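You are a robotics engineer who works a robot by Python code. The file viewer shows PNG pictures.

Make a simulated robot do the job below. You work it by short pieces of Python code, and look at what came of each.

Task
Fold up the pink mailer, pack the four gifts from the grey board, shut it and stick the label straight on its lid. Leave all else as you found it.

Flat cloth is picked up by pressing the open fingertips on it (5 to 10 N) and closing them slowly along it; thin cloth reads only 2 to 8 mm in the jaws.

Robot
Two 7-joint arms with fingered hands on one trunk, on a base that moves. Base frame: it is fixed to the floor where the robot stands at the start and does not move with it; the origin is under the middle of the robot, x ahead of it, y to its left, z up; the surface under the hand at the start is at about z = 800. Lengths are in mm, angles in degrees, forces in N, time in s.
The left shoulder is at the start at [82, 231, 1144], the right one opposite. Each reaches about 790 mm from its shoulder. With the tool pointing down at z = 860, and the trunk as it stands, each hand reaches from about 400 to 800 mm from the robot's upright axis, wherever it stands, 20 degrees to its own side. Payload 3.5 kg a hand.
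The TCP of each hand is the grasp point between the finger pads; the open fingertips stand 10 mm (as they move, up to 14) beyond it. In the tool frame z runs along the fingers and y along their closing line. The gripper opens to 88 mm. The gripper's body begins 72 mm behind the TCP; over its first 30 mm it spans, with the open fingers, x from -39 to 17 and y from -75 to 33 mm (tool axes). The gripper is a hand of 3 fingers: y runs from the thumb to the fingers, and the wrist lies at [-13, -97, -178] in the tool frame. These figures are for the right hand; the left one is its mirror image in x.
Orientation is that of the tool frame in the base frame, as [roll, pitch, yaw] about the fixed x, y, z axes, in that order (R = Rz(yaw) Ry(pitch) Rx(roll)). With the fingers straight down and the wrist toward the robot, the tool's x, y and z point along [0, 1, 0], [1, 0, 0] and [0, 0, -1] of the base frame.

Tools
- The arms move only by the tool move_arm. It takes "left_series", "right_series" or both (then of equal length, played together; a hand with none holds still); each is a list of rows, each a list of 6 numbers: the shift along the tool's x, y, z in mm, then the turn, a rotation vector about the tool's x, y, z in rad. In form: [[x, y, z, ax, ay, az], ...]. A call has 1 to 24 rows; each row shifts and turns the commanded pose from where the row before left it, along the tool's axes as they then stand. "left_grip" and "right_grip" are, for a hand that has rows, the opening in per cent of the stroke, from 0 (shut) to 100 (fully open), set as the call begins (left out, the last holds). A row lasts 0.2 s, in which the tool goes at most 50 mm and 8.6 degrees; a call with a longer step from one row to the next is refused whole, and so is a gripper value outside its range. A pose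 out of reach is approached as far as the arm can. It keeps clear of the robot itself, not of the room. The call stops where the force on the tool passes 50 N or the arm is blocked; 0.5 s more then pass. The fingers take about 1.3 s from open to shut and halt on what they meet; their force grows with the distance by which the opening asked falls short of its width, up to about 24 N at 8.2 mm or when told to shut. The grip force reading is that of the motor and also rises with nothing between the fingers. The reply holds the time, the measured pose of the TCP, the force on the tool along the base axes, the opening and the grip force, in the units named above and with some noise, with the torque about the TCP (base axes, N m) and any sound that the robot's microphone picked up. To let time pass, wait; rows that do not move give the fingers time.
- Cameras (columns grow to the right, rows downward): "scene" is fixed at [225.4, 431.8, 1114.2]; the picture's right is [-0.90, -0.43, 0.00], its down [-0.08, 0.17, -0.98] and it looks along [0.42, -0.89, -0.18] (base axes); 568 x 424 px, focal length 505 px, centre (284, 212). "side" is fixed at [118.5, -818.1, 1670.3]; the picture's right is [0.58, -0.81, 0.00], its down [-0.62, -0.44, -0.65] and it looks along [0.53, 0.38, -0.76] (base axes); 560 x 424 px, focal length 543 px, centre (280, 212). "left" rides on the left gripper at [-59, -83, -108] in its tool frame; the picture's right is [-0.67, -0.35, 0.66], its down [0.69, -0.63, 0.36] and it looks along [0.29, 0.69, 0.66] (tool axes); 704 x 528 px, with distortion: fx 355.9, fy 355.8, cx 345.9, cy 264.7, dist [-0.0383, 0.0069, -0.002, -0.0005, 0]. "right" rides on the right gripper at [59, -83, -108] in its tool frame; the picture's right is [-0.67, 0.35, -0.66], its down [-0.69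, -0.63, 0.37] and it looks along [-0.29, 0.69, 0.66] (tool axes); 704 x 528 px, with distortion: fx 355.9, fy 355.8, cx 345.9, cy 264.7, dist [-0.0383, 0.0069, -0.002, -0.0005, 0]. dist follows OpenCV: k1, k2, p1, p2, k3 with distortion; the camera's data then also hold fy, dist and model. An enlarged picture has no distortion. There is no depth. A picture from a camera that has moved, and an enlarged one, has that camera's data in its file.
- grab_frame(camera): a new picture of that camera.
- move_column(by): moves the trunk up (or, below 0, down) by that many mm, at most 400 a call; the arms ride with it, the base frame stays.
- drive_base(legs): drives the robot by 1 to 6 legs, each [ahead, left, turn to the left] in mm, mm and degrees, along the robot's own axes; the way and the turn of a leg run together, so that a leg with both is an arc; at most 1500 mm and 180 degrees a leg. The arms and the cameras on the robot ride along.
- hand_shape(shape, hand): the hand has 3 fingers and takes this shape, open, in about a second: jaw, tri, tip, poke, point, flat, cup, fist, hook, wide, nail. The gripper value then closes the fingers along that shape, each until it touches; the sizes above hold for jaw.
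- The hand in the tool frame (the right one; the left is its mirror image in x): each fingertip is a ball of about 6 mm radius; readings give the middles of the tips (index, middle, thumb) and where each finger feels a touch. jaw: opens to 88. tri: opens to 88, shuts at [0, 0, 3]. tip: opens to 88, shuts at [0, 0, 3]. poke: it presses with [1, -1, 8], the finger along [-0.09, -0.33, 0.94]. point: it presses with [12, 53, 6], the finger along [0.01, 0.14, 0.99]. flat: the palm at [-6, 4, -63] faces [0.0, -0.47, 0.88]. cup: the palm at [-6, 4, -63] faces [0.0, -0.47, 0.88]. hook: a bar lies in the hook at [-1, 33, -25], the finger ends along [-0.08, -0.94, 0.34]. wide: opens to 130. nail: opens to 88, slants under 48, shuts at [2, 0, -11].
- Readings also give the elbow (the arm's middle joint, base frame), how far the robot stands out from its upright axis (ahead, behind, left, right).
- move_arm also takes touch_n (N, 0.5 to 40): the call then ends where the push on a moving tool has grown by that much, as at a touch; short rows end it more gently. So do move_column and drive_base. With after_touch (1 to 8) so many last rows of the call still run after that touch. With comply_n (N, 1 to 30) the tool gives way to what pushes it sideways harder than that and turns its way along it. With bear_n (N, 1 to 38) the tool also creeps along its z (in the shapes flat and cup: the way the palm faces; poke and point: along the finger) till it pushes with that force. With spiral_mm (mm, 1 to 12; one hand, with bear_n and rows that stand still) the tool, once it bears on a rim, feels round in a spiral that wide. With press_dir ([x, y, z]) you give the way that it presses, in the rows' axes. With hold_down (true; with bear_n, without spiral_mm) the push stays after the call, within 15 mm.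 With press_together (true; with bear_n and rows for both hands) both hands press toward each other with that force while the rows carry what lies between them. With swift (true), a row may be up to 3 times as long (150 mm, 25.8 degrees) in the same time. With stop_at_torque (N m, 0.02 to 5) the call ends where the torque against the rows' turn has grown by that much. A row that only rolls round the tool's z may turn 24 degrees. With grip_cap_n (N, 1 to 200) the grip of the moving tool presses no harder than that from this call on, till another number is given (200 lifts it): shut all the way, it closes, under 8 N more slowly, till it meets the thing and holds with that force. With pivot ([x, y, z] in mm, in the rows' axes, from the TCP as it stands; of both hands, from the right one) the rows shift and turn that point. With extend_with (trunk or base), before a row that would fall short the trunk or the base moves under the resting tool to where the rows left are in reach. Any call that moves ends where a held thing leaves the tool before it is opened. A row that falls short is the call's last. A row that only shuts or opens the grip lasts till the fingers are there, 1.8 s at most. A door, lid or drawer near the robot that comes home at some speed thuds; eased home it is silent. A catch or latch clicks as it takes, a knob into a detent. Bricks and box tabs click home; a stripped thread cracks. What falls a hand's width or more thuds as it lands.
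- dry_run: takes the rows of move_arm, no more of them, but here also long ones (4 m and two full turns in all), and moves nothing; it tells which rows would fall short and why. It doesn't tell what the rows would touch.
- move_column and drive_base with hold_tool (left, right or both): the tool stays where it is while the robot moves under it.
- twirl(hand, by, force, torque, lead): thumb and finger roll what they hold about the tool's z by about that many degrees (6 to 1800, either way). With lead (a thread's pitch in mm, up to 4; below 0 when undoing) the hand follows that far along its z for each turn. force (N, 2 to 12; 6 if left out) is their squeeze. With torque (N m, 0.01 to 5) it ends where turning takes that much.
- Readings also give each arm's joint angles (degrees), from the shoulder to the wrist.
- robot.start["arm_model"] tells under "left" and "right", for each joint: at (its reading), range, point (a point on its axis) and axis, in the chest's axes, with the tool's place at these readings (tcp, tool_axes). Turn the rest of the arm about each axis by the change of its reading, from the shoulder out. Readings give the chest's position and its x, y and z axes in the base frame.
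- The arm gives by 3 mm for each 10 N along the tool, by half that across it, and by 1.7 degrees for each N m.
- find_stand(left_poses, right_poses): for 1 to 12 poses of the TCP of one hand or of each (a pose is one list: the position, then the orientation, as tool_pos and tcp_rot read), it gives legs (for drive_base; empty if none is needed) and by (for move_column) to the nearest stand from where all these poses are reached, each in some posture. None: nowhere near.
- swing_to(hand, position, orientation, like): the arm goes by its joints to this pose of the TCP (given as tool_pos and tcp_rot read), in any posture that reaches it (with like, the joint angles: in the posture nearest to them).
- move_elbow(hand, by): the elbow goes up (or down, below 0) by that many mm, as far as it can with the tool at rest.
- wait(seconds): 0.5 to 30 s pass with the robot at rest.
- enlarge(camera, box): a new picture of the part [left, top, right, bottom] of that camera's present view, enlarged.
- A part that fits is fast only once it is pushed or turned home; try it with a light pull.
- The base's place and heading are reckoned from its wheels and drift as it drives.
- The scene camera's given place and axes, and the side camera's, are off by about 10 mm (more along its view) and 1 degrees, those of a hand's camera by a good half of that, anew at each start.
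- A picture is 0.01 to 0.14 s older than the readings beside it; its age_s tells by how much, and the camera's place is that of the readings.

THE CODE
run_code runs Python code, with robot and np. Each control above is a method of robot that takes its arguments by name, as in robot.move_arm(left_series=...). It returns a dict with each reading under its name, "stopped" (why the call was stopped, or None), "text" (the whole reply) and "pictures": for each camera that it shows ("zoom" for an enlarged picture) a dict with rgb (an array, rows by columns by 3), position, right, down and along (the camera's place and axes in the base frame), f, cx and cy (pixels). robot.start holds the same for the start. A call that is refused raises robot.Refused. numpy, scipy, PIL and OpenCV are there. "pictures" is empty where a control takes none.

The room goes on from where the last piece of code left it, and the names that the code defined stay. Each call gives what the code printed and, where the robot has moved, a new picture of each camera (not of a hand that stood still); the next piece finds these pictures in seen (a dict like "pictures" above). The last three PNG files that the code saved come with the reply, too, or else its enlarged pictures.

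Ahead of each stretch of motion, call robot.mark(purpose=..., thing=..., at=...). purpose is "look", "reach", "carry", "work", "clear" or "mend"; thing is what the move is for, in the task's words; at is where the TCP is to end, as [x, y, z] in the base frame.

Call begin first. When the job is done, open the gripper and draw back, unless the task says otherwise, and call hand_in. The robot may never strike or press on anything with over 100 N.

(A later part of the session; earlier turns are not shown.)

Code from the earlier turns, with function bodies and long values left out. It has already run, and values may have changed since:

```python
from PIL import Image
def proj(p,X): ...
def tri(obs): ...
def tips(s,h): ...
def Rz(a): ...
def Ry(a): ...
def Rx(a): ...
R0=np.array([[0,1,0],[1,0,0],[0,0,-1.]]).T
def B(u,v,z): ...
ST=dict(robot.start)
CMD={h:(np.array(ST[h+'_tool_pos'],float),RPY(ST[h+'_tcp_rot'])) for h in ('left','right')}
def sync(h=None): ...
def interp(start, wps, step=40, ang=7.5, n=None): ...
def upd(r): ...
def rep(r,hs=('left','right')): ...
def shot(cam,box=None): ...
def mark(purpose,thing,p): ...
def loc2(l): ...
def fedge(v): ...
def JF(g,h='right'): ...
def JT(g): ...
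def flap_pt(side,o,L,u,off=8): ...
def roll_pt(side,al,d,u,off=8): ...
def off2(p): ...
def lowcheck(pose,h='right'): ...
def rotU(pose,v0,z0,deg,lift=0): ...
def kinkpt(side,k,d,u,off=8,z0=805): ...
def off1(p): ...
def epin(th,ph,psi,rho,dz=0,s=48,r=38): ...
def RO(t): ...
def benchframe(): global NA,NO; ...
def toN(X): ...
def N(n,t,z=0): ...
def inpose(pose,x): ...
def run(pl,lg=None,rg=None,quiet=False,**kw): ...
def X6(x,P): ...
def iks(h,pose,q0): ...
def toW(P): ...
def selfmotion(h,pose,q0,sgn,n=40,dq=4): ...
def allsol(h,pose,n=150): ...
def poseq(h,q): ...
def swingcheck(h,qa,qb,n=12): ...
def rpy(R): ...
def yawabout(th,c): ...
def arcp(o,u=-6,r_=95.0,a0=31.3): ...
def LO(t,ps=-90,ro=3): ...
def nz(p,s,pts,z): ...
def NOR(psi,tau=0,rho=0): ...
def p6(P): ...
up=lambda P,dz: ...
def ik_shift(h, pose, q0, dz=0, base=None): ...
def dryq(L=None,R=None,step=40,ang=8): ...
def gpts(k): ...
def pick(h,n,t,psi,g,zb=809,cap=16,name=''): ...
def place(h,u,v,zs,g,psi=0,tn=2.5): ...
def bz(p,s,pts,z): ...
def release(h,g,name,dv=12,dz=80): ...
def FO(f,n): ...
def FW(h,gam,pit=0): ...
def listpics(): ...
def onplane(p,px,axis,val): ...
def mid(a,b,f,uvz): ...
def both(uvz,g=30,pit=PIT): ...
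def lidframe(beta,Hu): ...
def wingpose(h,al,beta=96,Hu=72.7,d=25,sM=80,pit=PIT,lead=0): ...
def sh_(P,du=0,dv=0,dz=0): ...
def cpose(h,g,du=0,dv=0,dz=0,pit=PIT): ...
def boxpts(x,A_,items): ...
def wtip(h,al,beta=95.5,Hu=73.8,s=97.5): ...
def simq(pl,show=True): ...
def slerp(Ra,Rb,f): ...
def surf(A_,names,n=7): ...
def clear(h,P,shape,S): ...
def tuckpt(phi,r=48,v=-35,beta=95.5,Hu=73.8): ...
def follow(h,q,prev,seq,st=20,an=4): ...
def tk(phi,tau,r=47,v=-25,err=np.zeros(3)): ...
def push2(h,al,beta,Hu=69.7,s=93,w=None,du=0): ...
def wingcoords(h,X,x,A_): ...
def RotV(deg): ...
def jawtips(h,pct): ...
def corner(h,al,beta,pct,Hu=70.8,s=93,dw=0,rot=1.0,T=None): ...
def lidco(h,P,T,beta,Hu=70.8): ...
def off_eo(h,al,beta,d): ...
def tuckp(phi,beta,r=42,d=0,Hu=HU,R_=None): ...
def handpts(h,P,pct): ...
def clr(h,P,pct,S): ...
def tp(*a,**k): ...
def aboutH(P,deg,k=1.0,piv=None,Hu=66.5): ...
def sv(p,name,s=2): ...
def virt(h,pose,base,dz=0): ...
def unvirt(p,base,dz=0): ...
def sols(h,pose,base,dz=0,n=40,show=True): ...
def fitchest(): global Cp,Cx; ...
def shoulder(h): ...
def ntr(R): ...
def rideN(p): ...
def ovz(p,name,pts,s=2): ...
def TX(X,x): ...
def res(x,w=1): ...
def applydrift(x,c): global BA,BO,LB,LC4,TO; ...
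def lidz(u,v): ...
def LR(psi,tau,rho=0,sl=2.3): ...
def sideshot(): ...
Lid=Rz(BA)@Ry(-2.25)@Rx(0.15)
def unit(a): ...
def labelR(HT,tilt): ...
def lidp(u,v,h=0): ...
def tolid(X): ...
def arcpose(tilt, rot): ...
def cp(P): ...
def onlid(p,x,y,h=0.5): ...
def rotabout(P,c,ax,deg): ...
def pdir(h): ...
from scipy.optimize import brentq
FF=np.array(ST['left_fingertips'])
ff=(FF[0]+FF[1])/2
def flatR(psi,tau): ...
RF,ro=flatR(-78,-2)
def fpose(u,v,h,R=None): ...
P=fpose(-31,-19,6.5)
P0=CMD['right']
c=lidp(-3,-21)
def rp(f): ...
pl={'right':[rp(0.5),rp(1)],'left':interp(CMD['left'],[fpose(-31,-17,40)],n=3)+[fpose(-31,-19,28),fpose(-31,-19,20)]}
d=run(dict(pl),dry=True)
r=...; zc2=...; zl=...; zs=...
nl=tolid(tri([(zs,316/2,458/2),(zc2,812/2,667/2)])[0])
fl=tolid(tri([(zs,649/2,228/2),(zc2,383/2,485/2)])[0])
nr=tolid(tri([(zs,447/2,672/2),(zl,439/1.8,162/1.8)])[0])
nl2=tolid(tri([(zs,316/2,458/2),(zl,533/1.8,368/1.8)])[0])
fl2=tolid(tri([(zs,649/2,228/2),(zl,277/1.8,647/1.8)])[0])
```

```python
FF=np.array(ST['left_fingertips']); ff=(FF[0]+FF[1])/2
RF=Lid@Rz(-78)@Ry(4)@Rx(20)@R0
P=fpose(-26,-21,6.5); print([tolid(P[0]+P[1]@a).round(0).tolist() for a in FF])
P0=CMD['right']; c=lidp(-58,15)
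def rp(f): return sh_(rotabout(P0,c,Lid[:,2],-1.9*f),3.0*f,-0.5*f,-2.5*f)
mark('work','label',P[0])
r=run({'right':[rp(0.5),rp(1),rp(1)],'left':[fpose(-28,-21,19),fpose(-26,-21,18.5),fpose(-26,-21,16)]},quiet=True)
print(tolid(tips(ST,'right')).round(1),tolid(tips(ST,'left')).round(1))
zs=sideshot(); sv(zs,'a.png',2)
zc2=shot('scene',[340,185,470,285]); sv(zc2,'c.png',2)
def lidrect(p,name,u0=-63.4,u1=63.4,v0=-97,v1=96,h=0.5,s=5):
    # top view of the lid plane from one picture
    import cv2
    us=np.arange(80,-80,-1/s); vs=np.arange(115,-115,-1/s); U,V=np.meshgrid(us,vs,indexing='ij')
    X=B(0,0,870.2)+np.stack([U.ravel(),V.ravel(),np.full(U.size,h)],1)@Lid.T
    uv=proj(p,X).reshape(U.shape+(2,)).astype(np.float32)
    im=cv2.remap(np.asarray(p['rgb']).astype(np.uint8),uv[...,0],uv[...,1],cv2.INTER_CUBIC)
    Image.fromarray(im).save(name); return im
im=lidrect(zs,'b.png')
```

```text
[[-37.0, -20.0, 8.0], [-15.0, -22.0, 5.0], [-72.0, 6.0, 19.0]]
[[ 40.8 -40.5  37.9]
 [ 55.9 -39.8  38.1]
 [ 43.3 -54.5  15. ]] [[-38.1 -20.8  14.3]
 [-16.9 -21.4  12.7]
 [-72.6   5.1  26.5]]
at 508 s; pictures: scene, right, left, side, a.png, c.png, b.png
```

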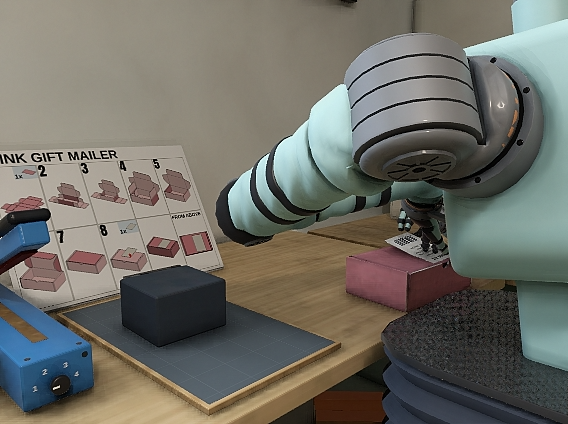

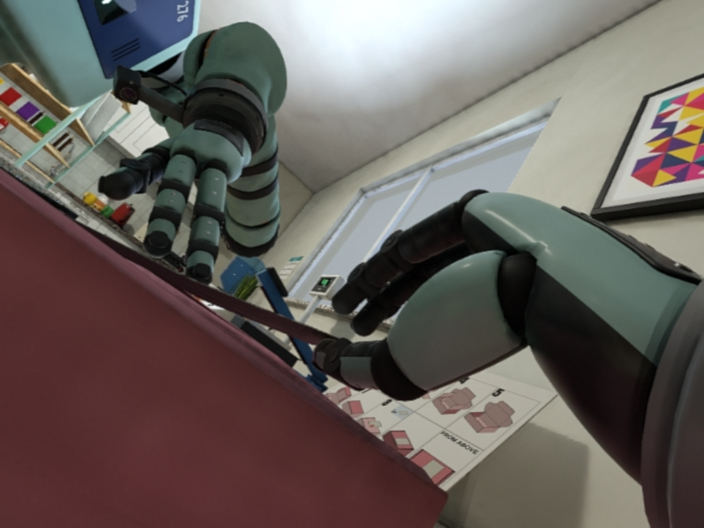

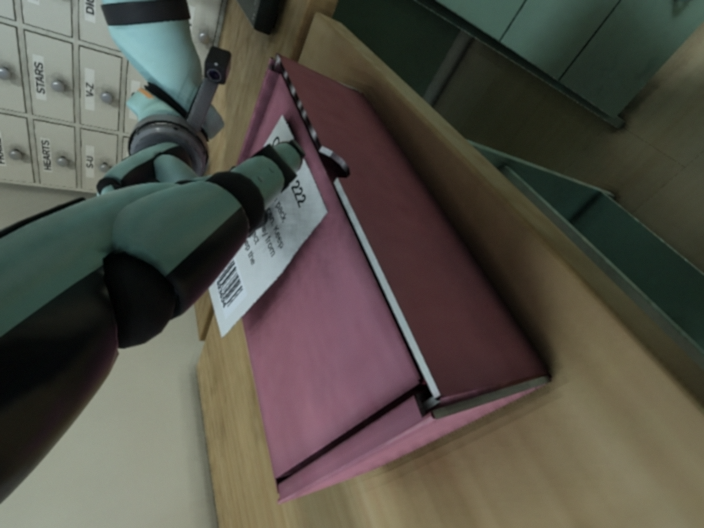

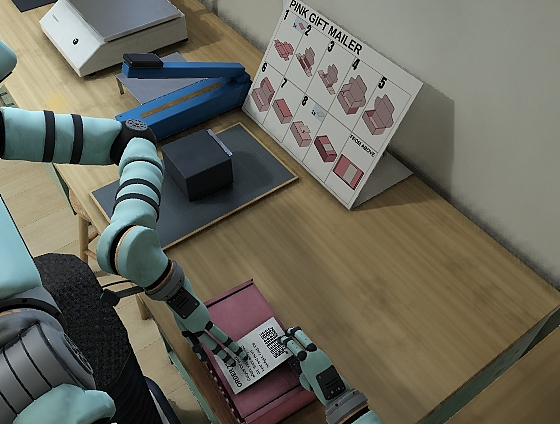

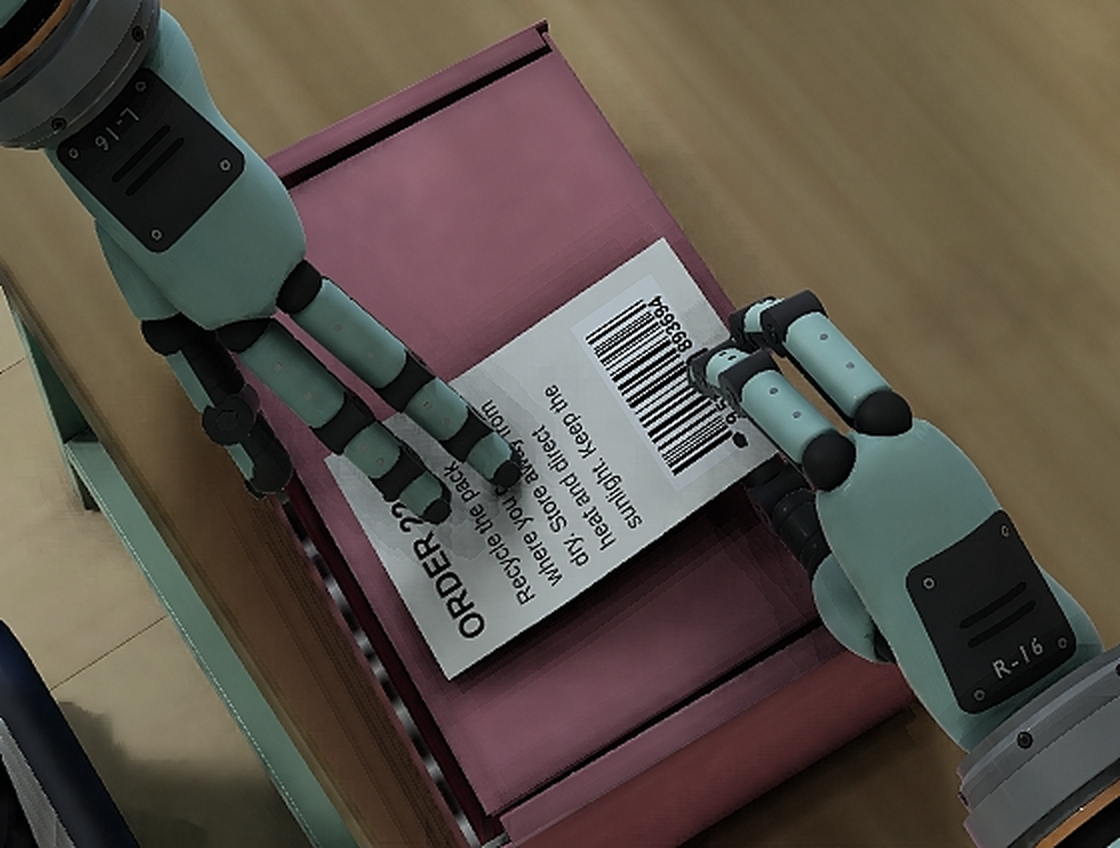

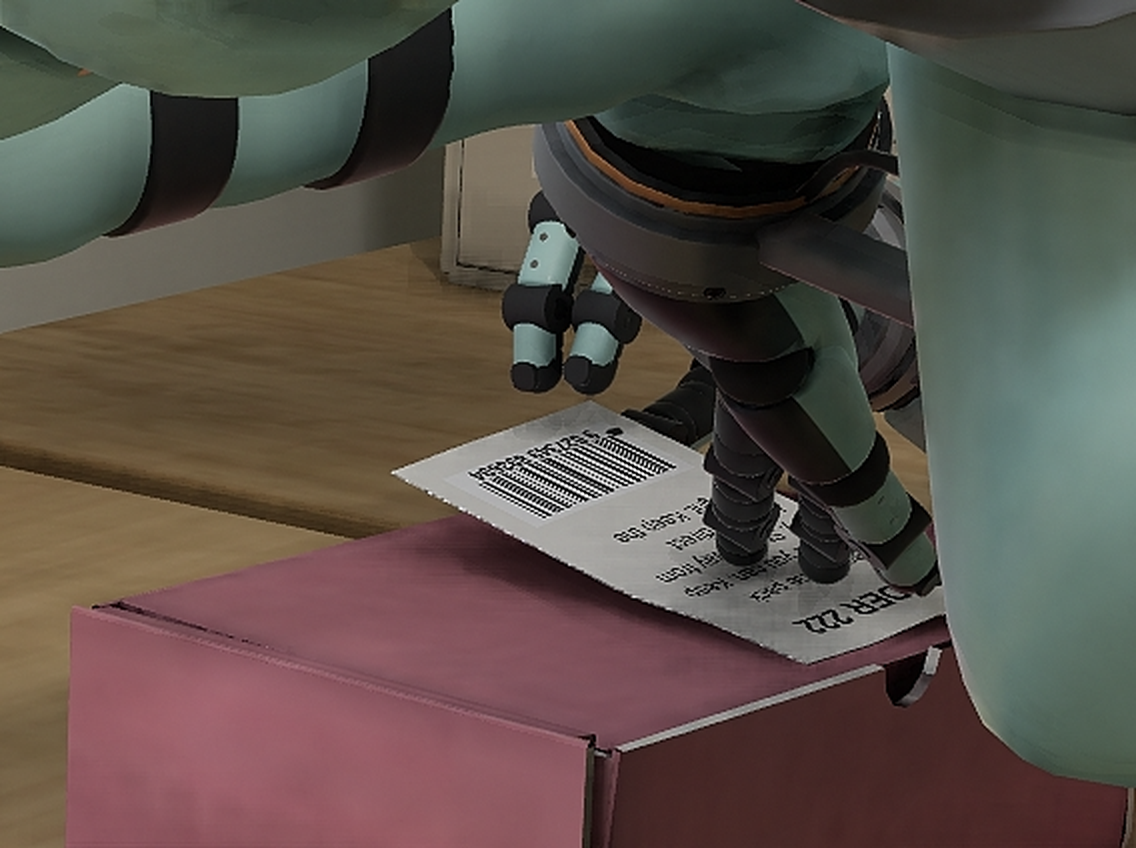

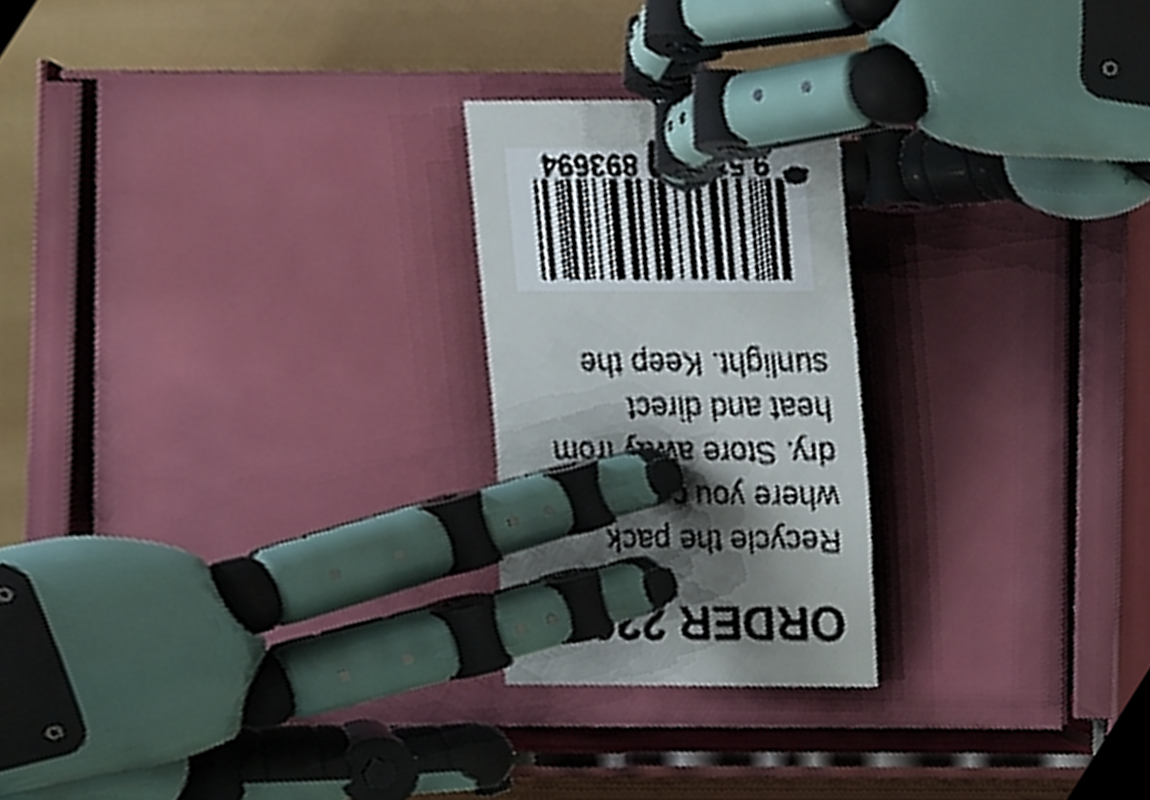

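```python
nl=tolid(tri([(zs,326/2,457/2),(zc2,807/2,664/2)])[0]); fl=tolid(tri([(zs,665/2,238/2),(zc2,391/2,472/2)])[0]); yaw=np.degrees(np.arctan2(*(fl-nl)[1::-1])); print(nl.round(1),fl.round(1),yaw.round(2))
if abs(yaw)<1.2:
    mark('work','label',fpose(-26,-21,6)[0])
    r=run({'left':[CMD['left']]*10},bear_n=12,hold_down=True,press_dir=pdir('left'))
    print(tolid(tips(ST,'left')).round(1),tolid(tips(ST,'right')).round(1)); print([l for l in r['text'].split('\n') if any(k in l for k in('mean','sound','press','contact_force'))])
    zs=sideshot(); sv(zs,'a.png',2)
    zc2=shot('scene',[340,185,470,285]); sv(zc2,'c.png',2)
    im=lidrect(zs,'b.png')
```

```text
[-56.2  13.7   0.5] [56.  12.8 18. ] -0.43
t 510.8 stopped: None
left B [-37.8  62.5 857.8] cmdErr [  0.3  -0.5 -17.5] 1.1 F [-0.3  1.8  9.6] w 0.1 ff 0.0 q [75, 8, -76, 116, 60, -99, 58]
   tips [[-35.8, -23.5, 872.3], [-16.7, -27.6, 873.5], [-72.4, 5.8, 879.8]] elbow [-23. 406. 990.]
  >> left_touch: [[-9.9, 83.2, -19.8], [7.6, 90.8, -13.7], -]
  >> right_touch: [-, -, [3.0, -9.6, 0.6]]
  >> left joints allow a turn about the tool's z of: [120.0, -60.0]
  >> stops so far: 1, the hardest at 56 N
[[-35.6 -23.5   3.6]
 [-16.6 -27.6   4. ]
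 [-71.9   5.8  12.4]] [[ 40.4 -40.2  38.2]
 [ 55.5 -39.5  38.4]
 [ 42.1 -53.8  14.3]]
['left_contact_force: [0.5, 1.8, 9.6]', 'left_mean force: [0.16, 1.8, 5.17]', 'left_still pressing with: 12', 'right_contact_force: [0.0, -1.3, 1.3]', 'right_mean force: [0.12, 0.04, 0.04]']
at 511 s; pictures: scene, left, side, a.png, c.png, b.png
```

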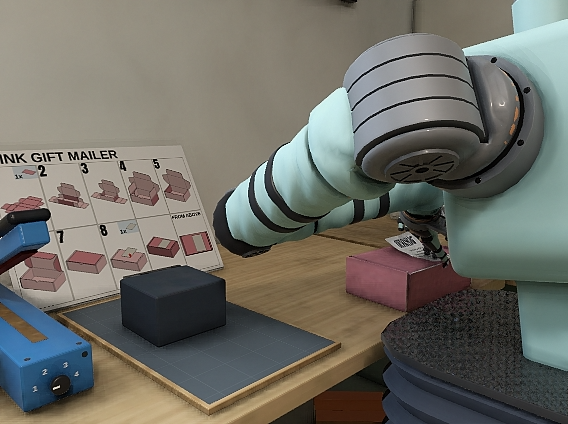

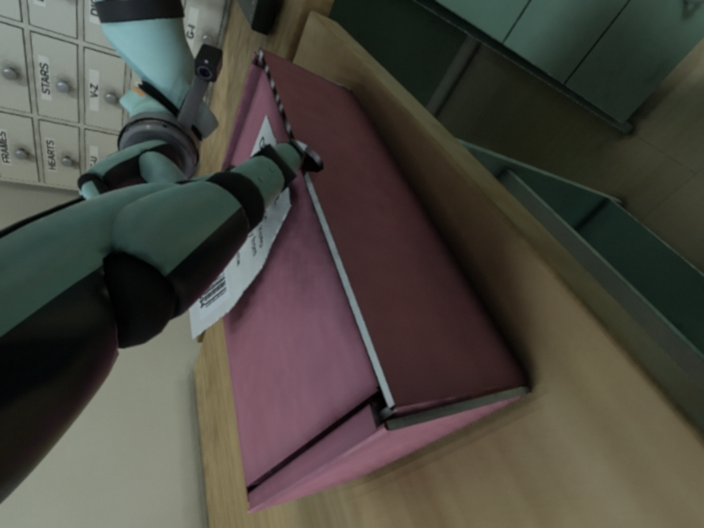

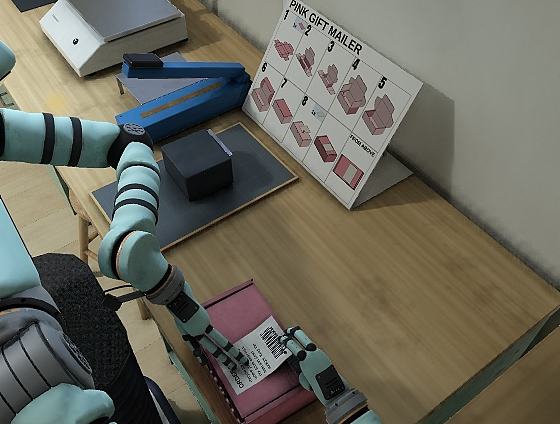

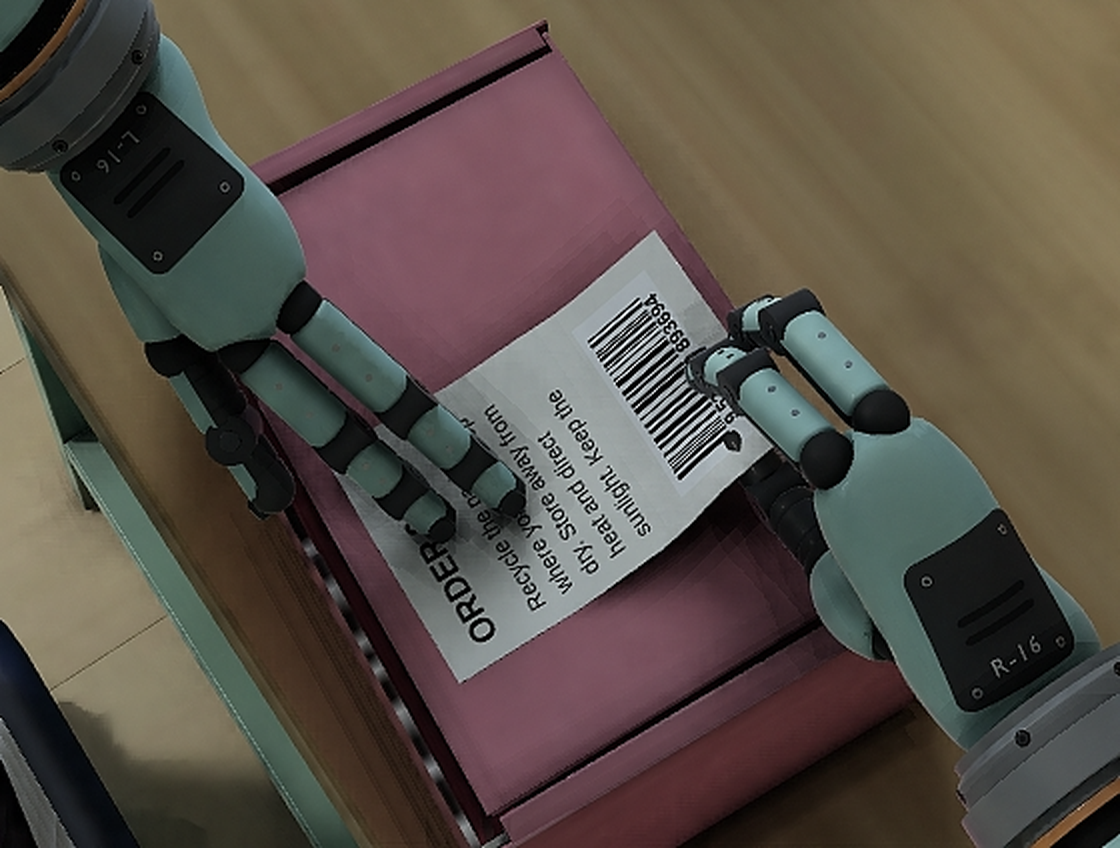

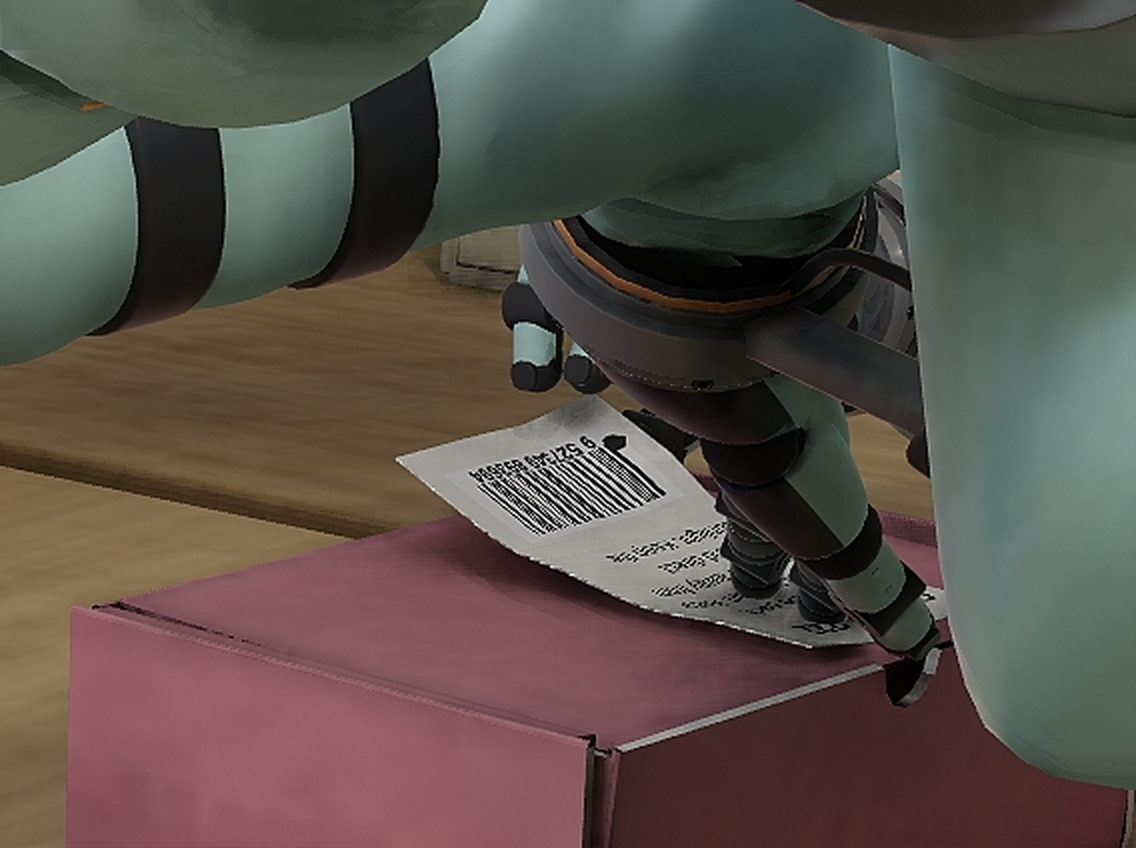

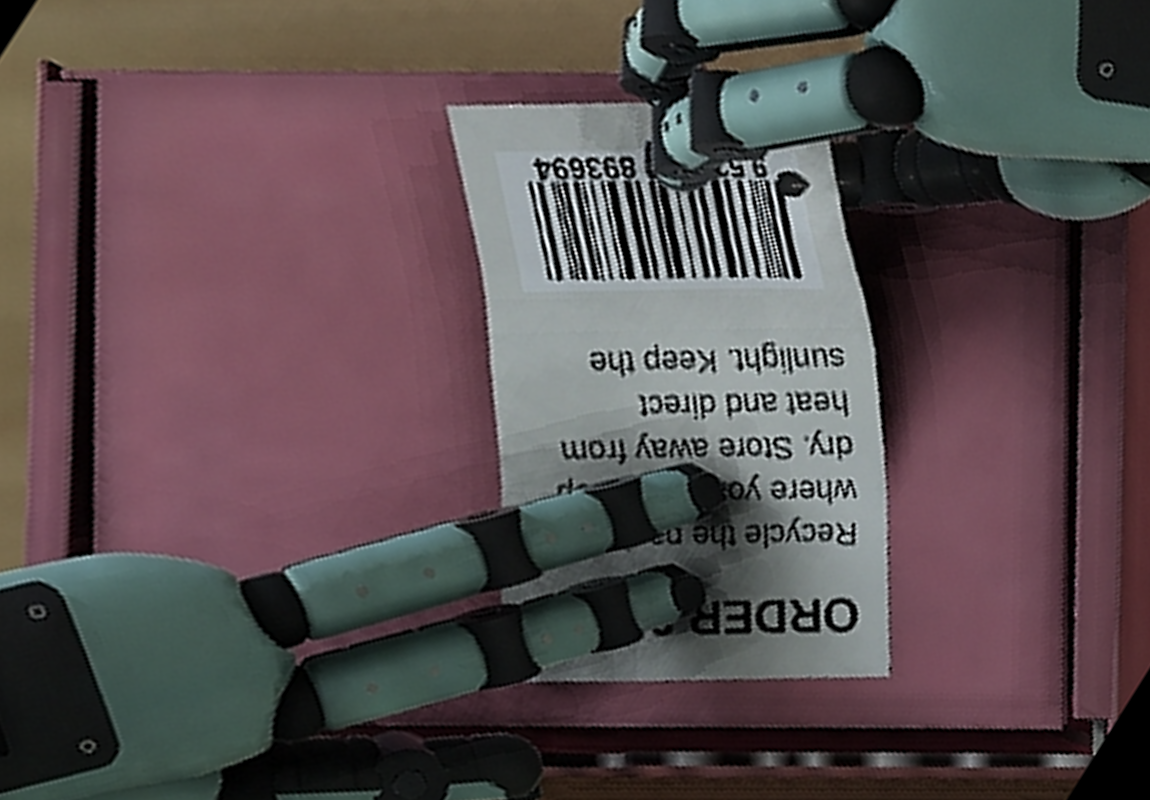

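```python
P0=CMD['right']; dv=np.array([0.9,-0.42])
seq=[sh_(P0,dv[0]*s,dv[1]*s,0) for s in(2,4,6,8,10)]
mark('clear','label',sh_(P0,dv[0]*35,dv[1]*35,0)[0])
r=run({'right':seq},touch_n=7)
print(tolid(tips(ST,'left')).round(1),tolid(tips(ST,'right')).round(1)); print([l for l in r['text'].split('\n') if any(k in l for k in('mean','sound','press','contact_force'))])
zs=sideshot(); sv(zs,'a.png',2)
zc2=shot('scene',[340,185,470,285]); sv(zc2,'c.png',2)
im=lidrect(zs,'b.png')
```

```text
t 512.3 stopped: None
right B [ 53.  -53.4 900.7] cmdErr [ 0.7 -0.3  3.2] 0.3 F [ 0.6 -0.3 -0.4] w 14.0 ff 0.0 q [20, 73, -33, 88, -32, 95, 41]
   tips [[48.9, -44.7, 910.2], [64.0, -44.0, 911.0], [52.2, -57.3, 886.8]] elbow [-184. -307. 1016.]
  >> left_touch: [[-10.0, 82.1, -18.8], [7.3, 89.7, -11.9], -]
  >> right joints allow a turn about the tool's z of: [100.0, -270.0]
  >> stops so far: 1, the hardest at 56 N
[[-37.1 -22.7   3.2]
 [-18.3 -25.    4.1]
 [-73.6   5.3  13.9]] [[ 50.4 -44.6  38.2]
 [ 65.5 -43.9  38.4]
 [ 52.8 -57.3  14.7]]
['left_contact_force: [-0.4, 0.6, 12.8]', 'left_still pressing with: 12', 'right_contact_force: [0.4, -0.5, -0.4]']
at 512 s; pictures: scene, right, side, a.png, c.png, b.png
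```

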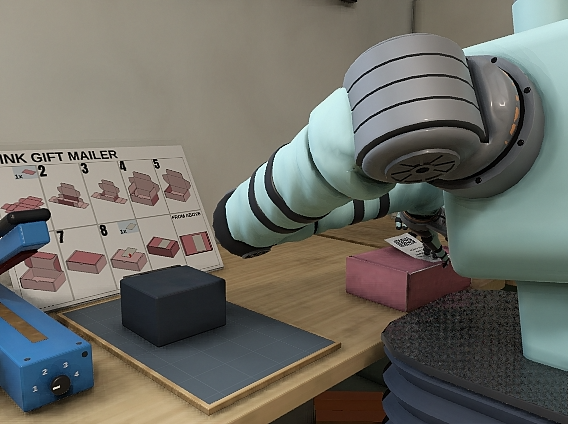

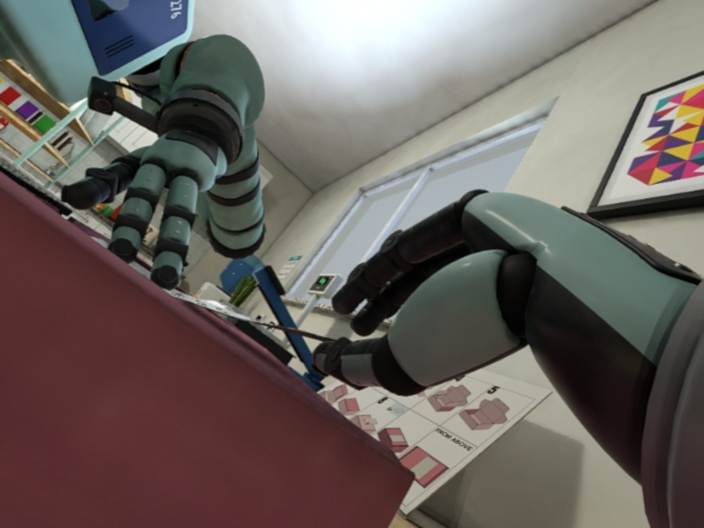

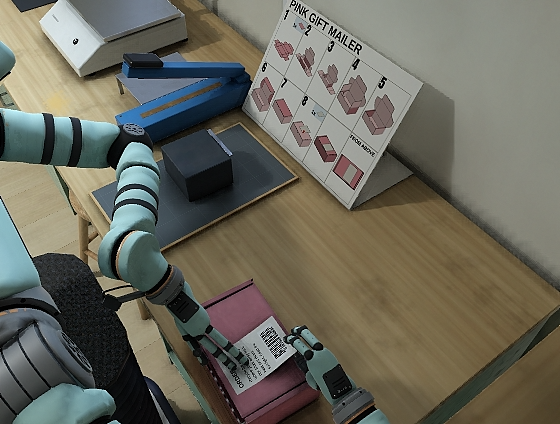

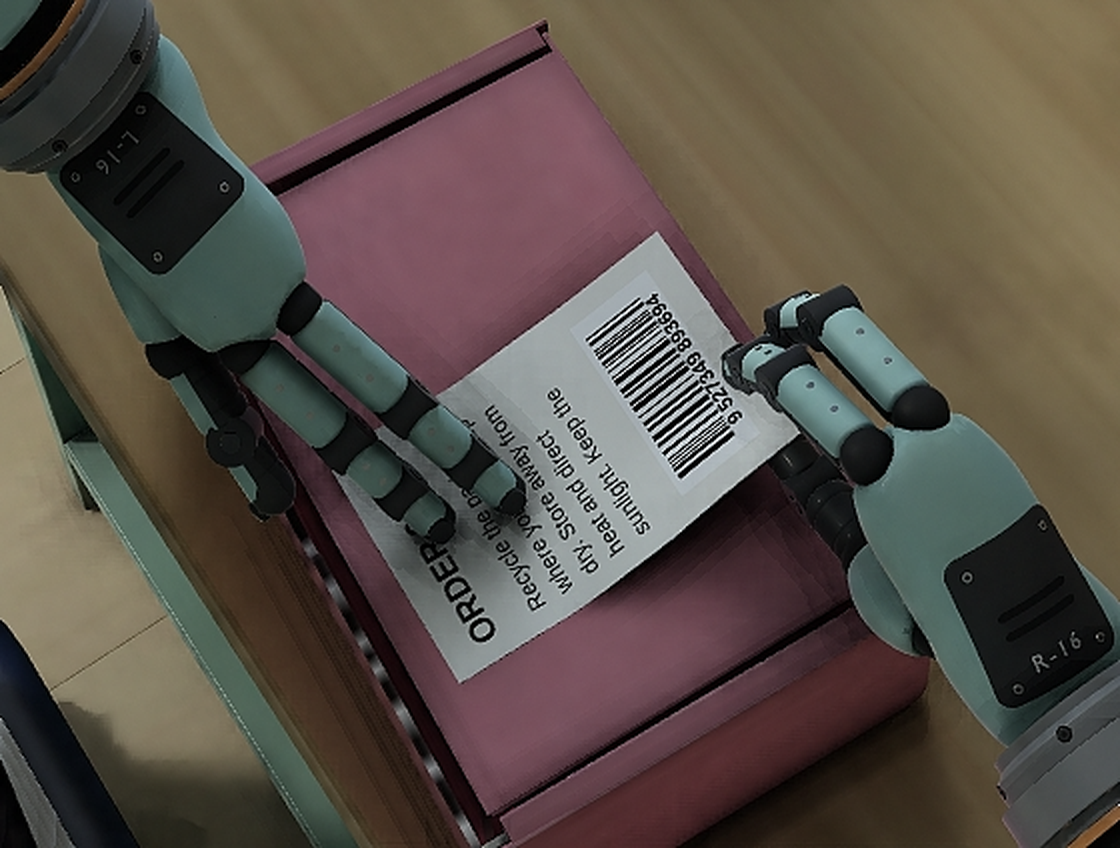

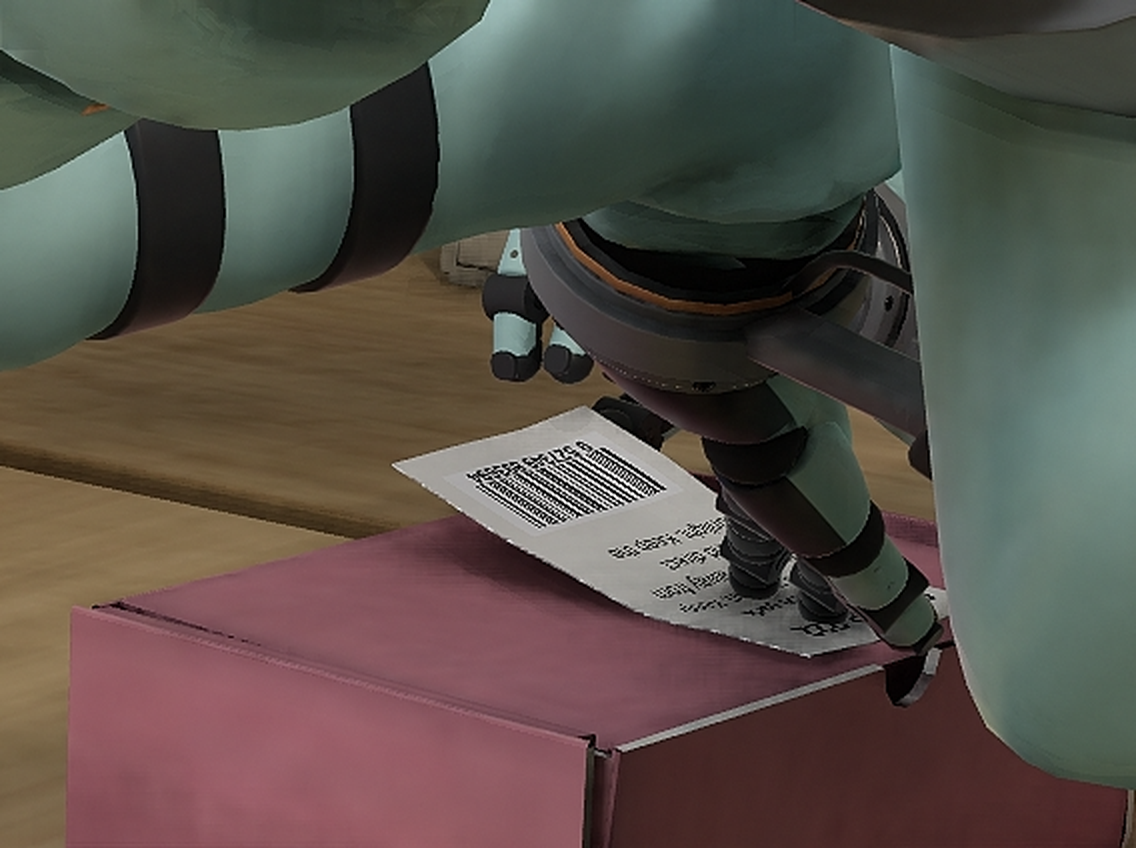

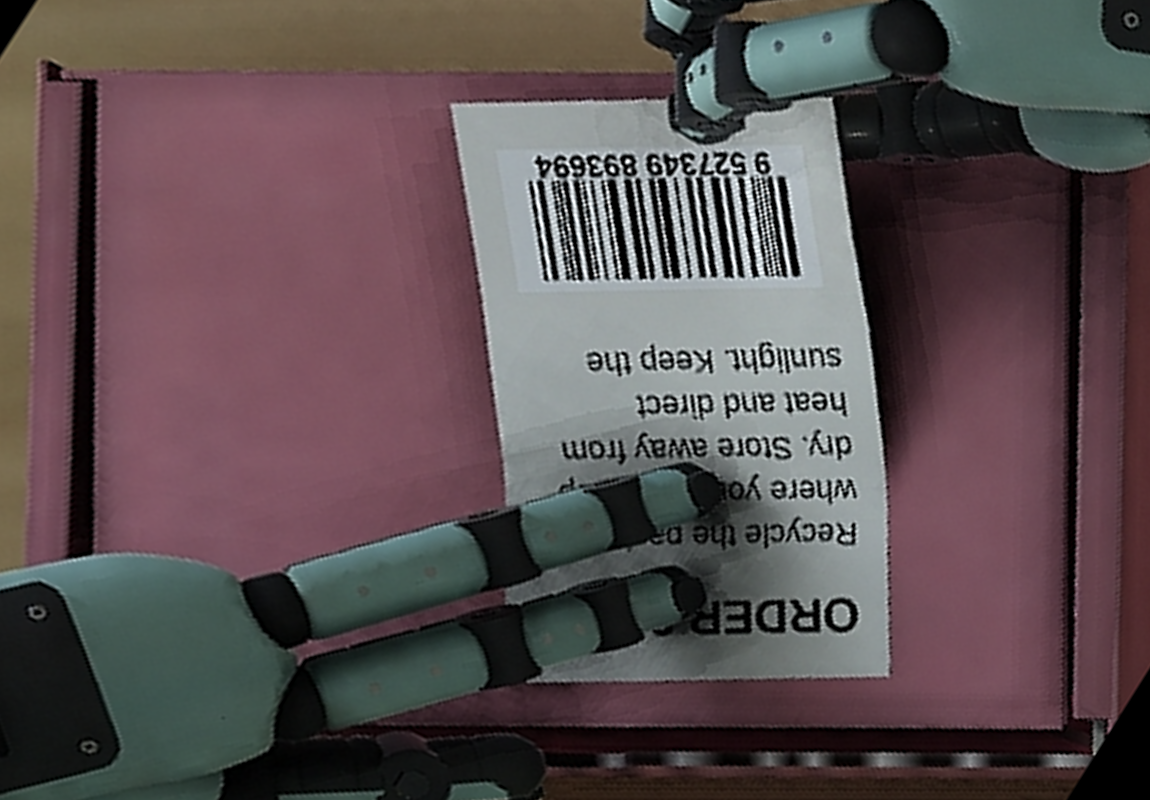

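```python
P0=CMD['right']
seq=[sh_(P0,5,-3,0),sh_(P0,12,-8,0),sh_(P0,21,-15,2),sh_(P0,32,-23,10),sh_(P0,44,-30,25)]
mark('clear','label',seq[-1][0])
r=run({'right':seq})
print(tolid(tips(ST,'left')).round(1),tolid(tips(ST,'right')).round(1)); print([l for l in r['text'].split('\n') if any(k in l for k in('mean','sound','press','contact_force'))])
zs=sideshot(); im=lidrect(zs,'b.png')
zc2=shot('scene',[340,185,470,285]); sv(zc2,'c.png',2)
zr=shot('right',[0,130,330,400]); sv(zr,'a.png',1.6)
```

```text
t 513.7 stopped: None
right B [ 97.2 -82.7 923. ] cmdErr [0.9 0.4 0.5] 0.3 F [-0.3 -0.7 -0.2] w 14.0 ff 0.1 q [29, 71, -34, 76, -37, 105, 42]
   tips [[93.1, -74.1, 932.5], [108.2, -73.3, 933.3], [96.4, -86.6, 909.1]] elbow [-151. -298. 1023.]
  >> left_touch: [[-10.7, 80.9, -18.6], [8.4, 88.9, -12.8], -]
  >> right joints allow a turn about the tool's z of: [100.0, -270.0]
  >> stops so far: 1, the hardest at 56 N
[[-38.5 -21.2   4. ]
 [-17.9 -25.    4.3]
 [-73.3   5.1  14.1]] [[ 95.5 -73.9  58.8]
 [110.6 -73.2  59. ]
 [ 97.9 -86.6  35.3]]
['left_contact_force: [0.2, -1.3, 13.9]', 'left_still pressing with: 12', 'right_contact_force: [-0.6, -0.5, -0.2]']
at 514 s; pictures: scene, right, left, side, b.png, c.png, a.png
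```

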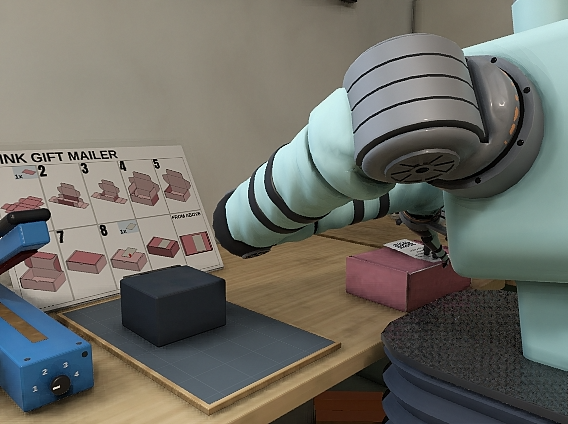

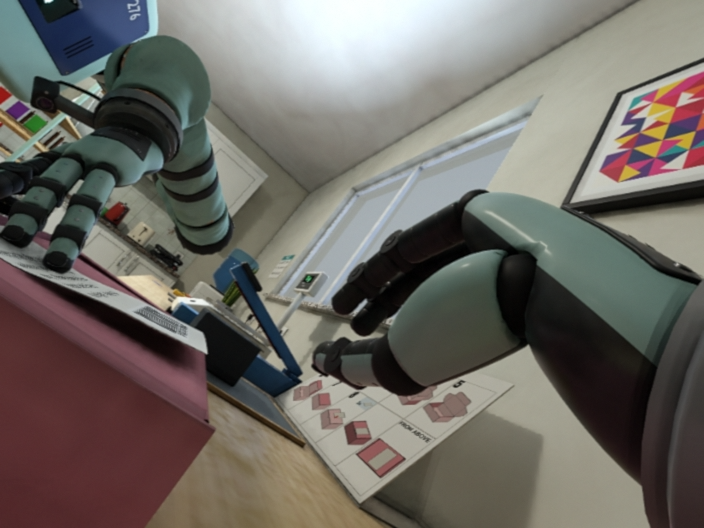

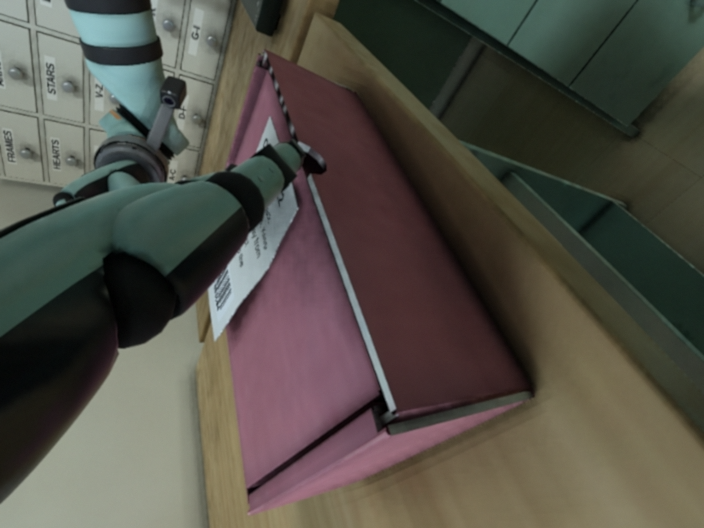

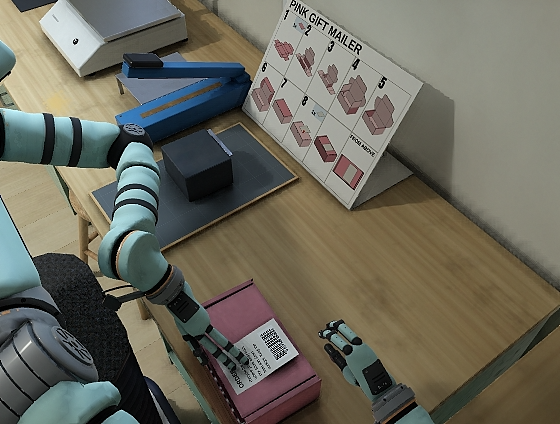

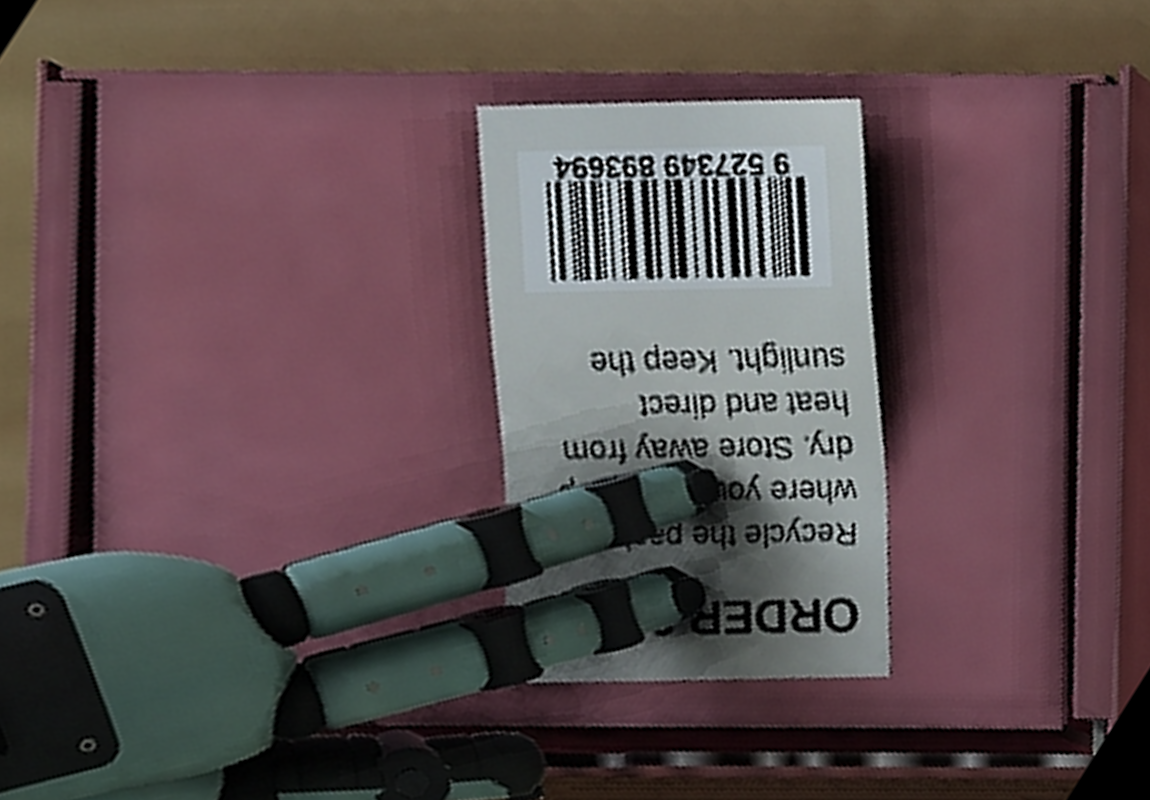

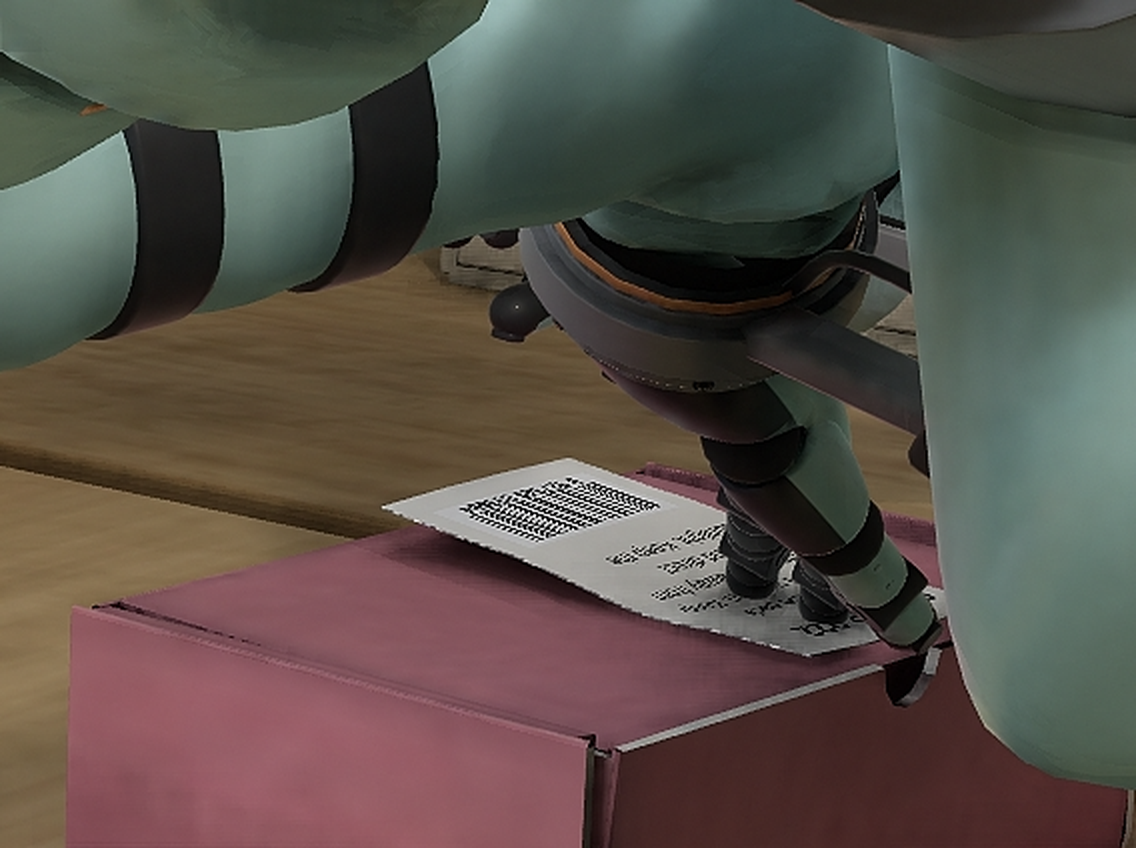

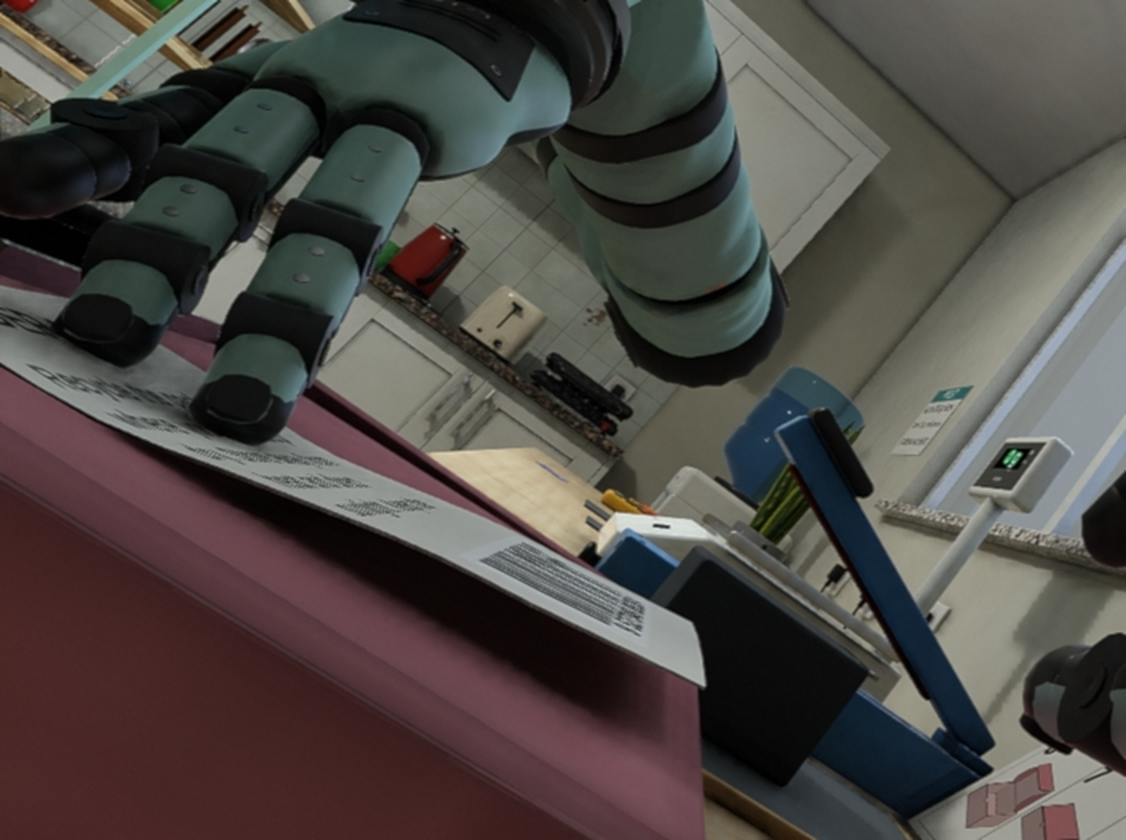

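```python
sync('left'); L0=CMD['left']
RF=Lid@Rz(-78)@Ry(7)@Rx(20)@R0
print([tolid(fpose(0,0,6)[0]+RF@a).round(1).tolist() for a in FF])
seq=[sh_(L0,0,0,10),sh_(L0,0,0,22),fpose(-8,-23,24),fpose(12,-23,24),fpose(21,-23,20)]
mark('work','label',fpose(21,-23,6)[0])
r=run({'left':seq})
print(tolid(tips(ST,'left')).round(1))
zs=sideshot(); im=lidrect(zs,'b.png')
zc2=shot('scene',[340,185,470,285]); sv(zc2,'c.png',2)
zr=shot('right',[0,170,260,400]); sv(zr,'a.png',1.6)
```

```text
[[-11.1, 0.8, 7.2], [11.1, -0.8, 4.8], [-45.5, 26.3, 20.7]]
t 515.2 stopped: None
left B [  9.6  62.4 882.9] cmdErr [ 1.2  1.1 -2.6] 2.1 F [-0.7  0.1 -0.3] w 80.7 ff 0.1 q [81, 8, -70, 107, 71, -100, 49]
   tips [[10.8, -20.8, 885.0], [30.8, -25.5, 886.9], [-24.6, 3.8, 899.4]] elbow [ -11.  402. 1022.]
  >> left joints allow a turn about the tool's z of: [100.0, -70.0]
  >> stops so far: 1, the hardest at 56 N
[[ 11.4 -20.7  14.4]
 [ 31.4 -25.4  15.6]
 [-23.4   3.9  30.2]]
at 515 s; pictures: scene, left, side, b.png, c.png, a.png
```

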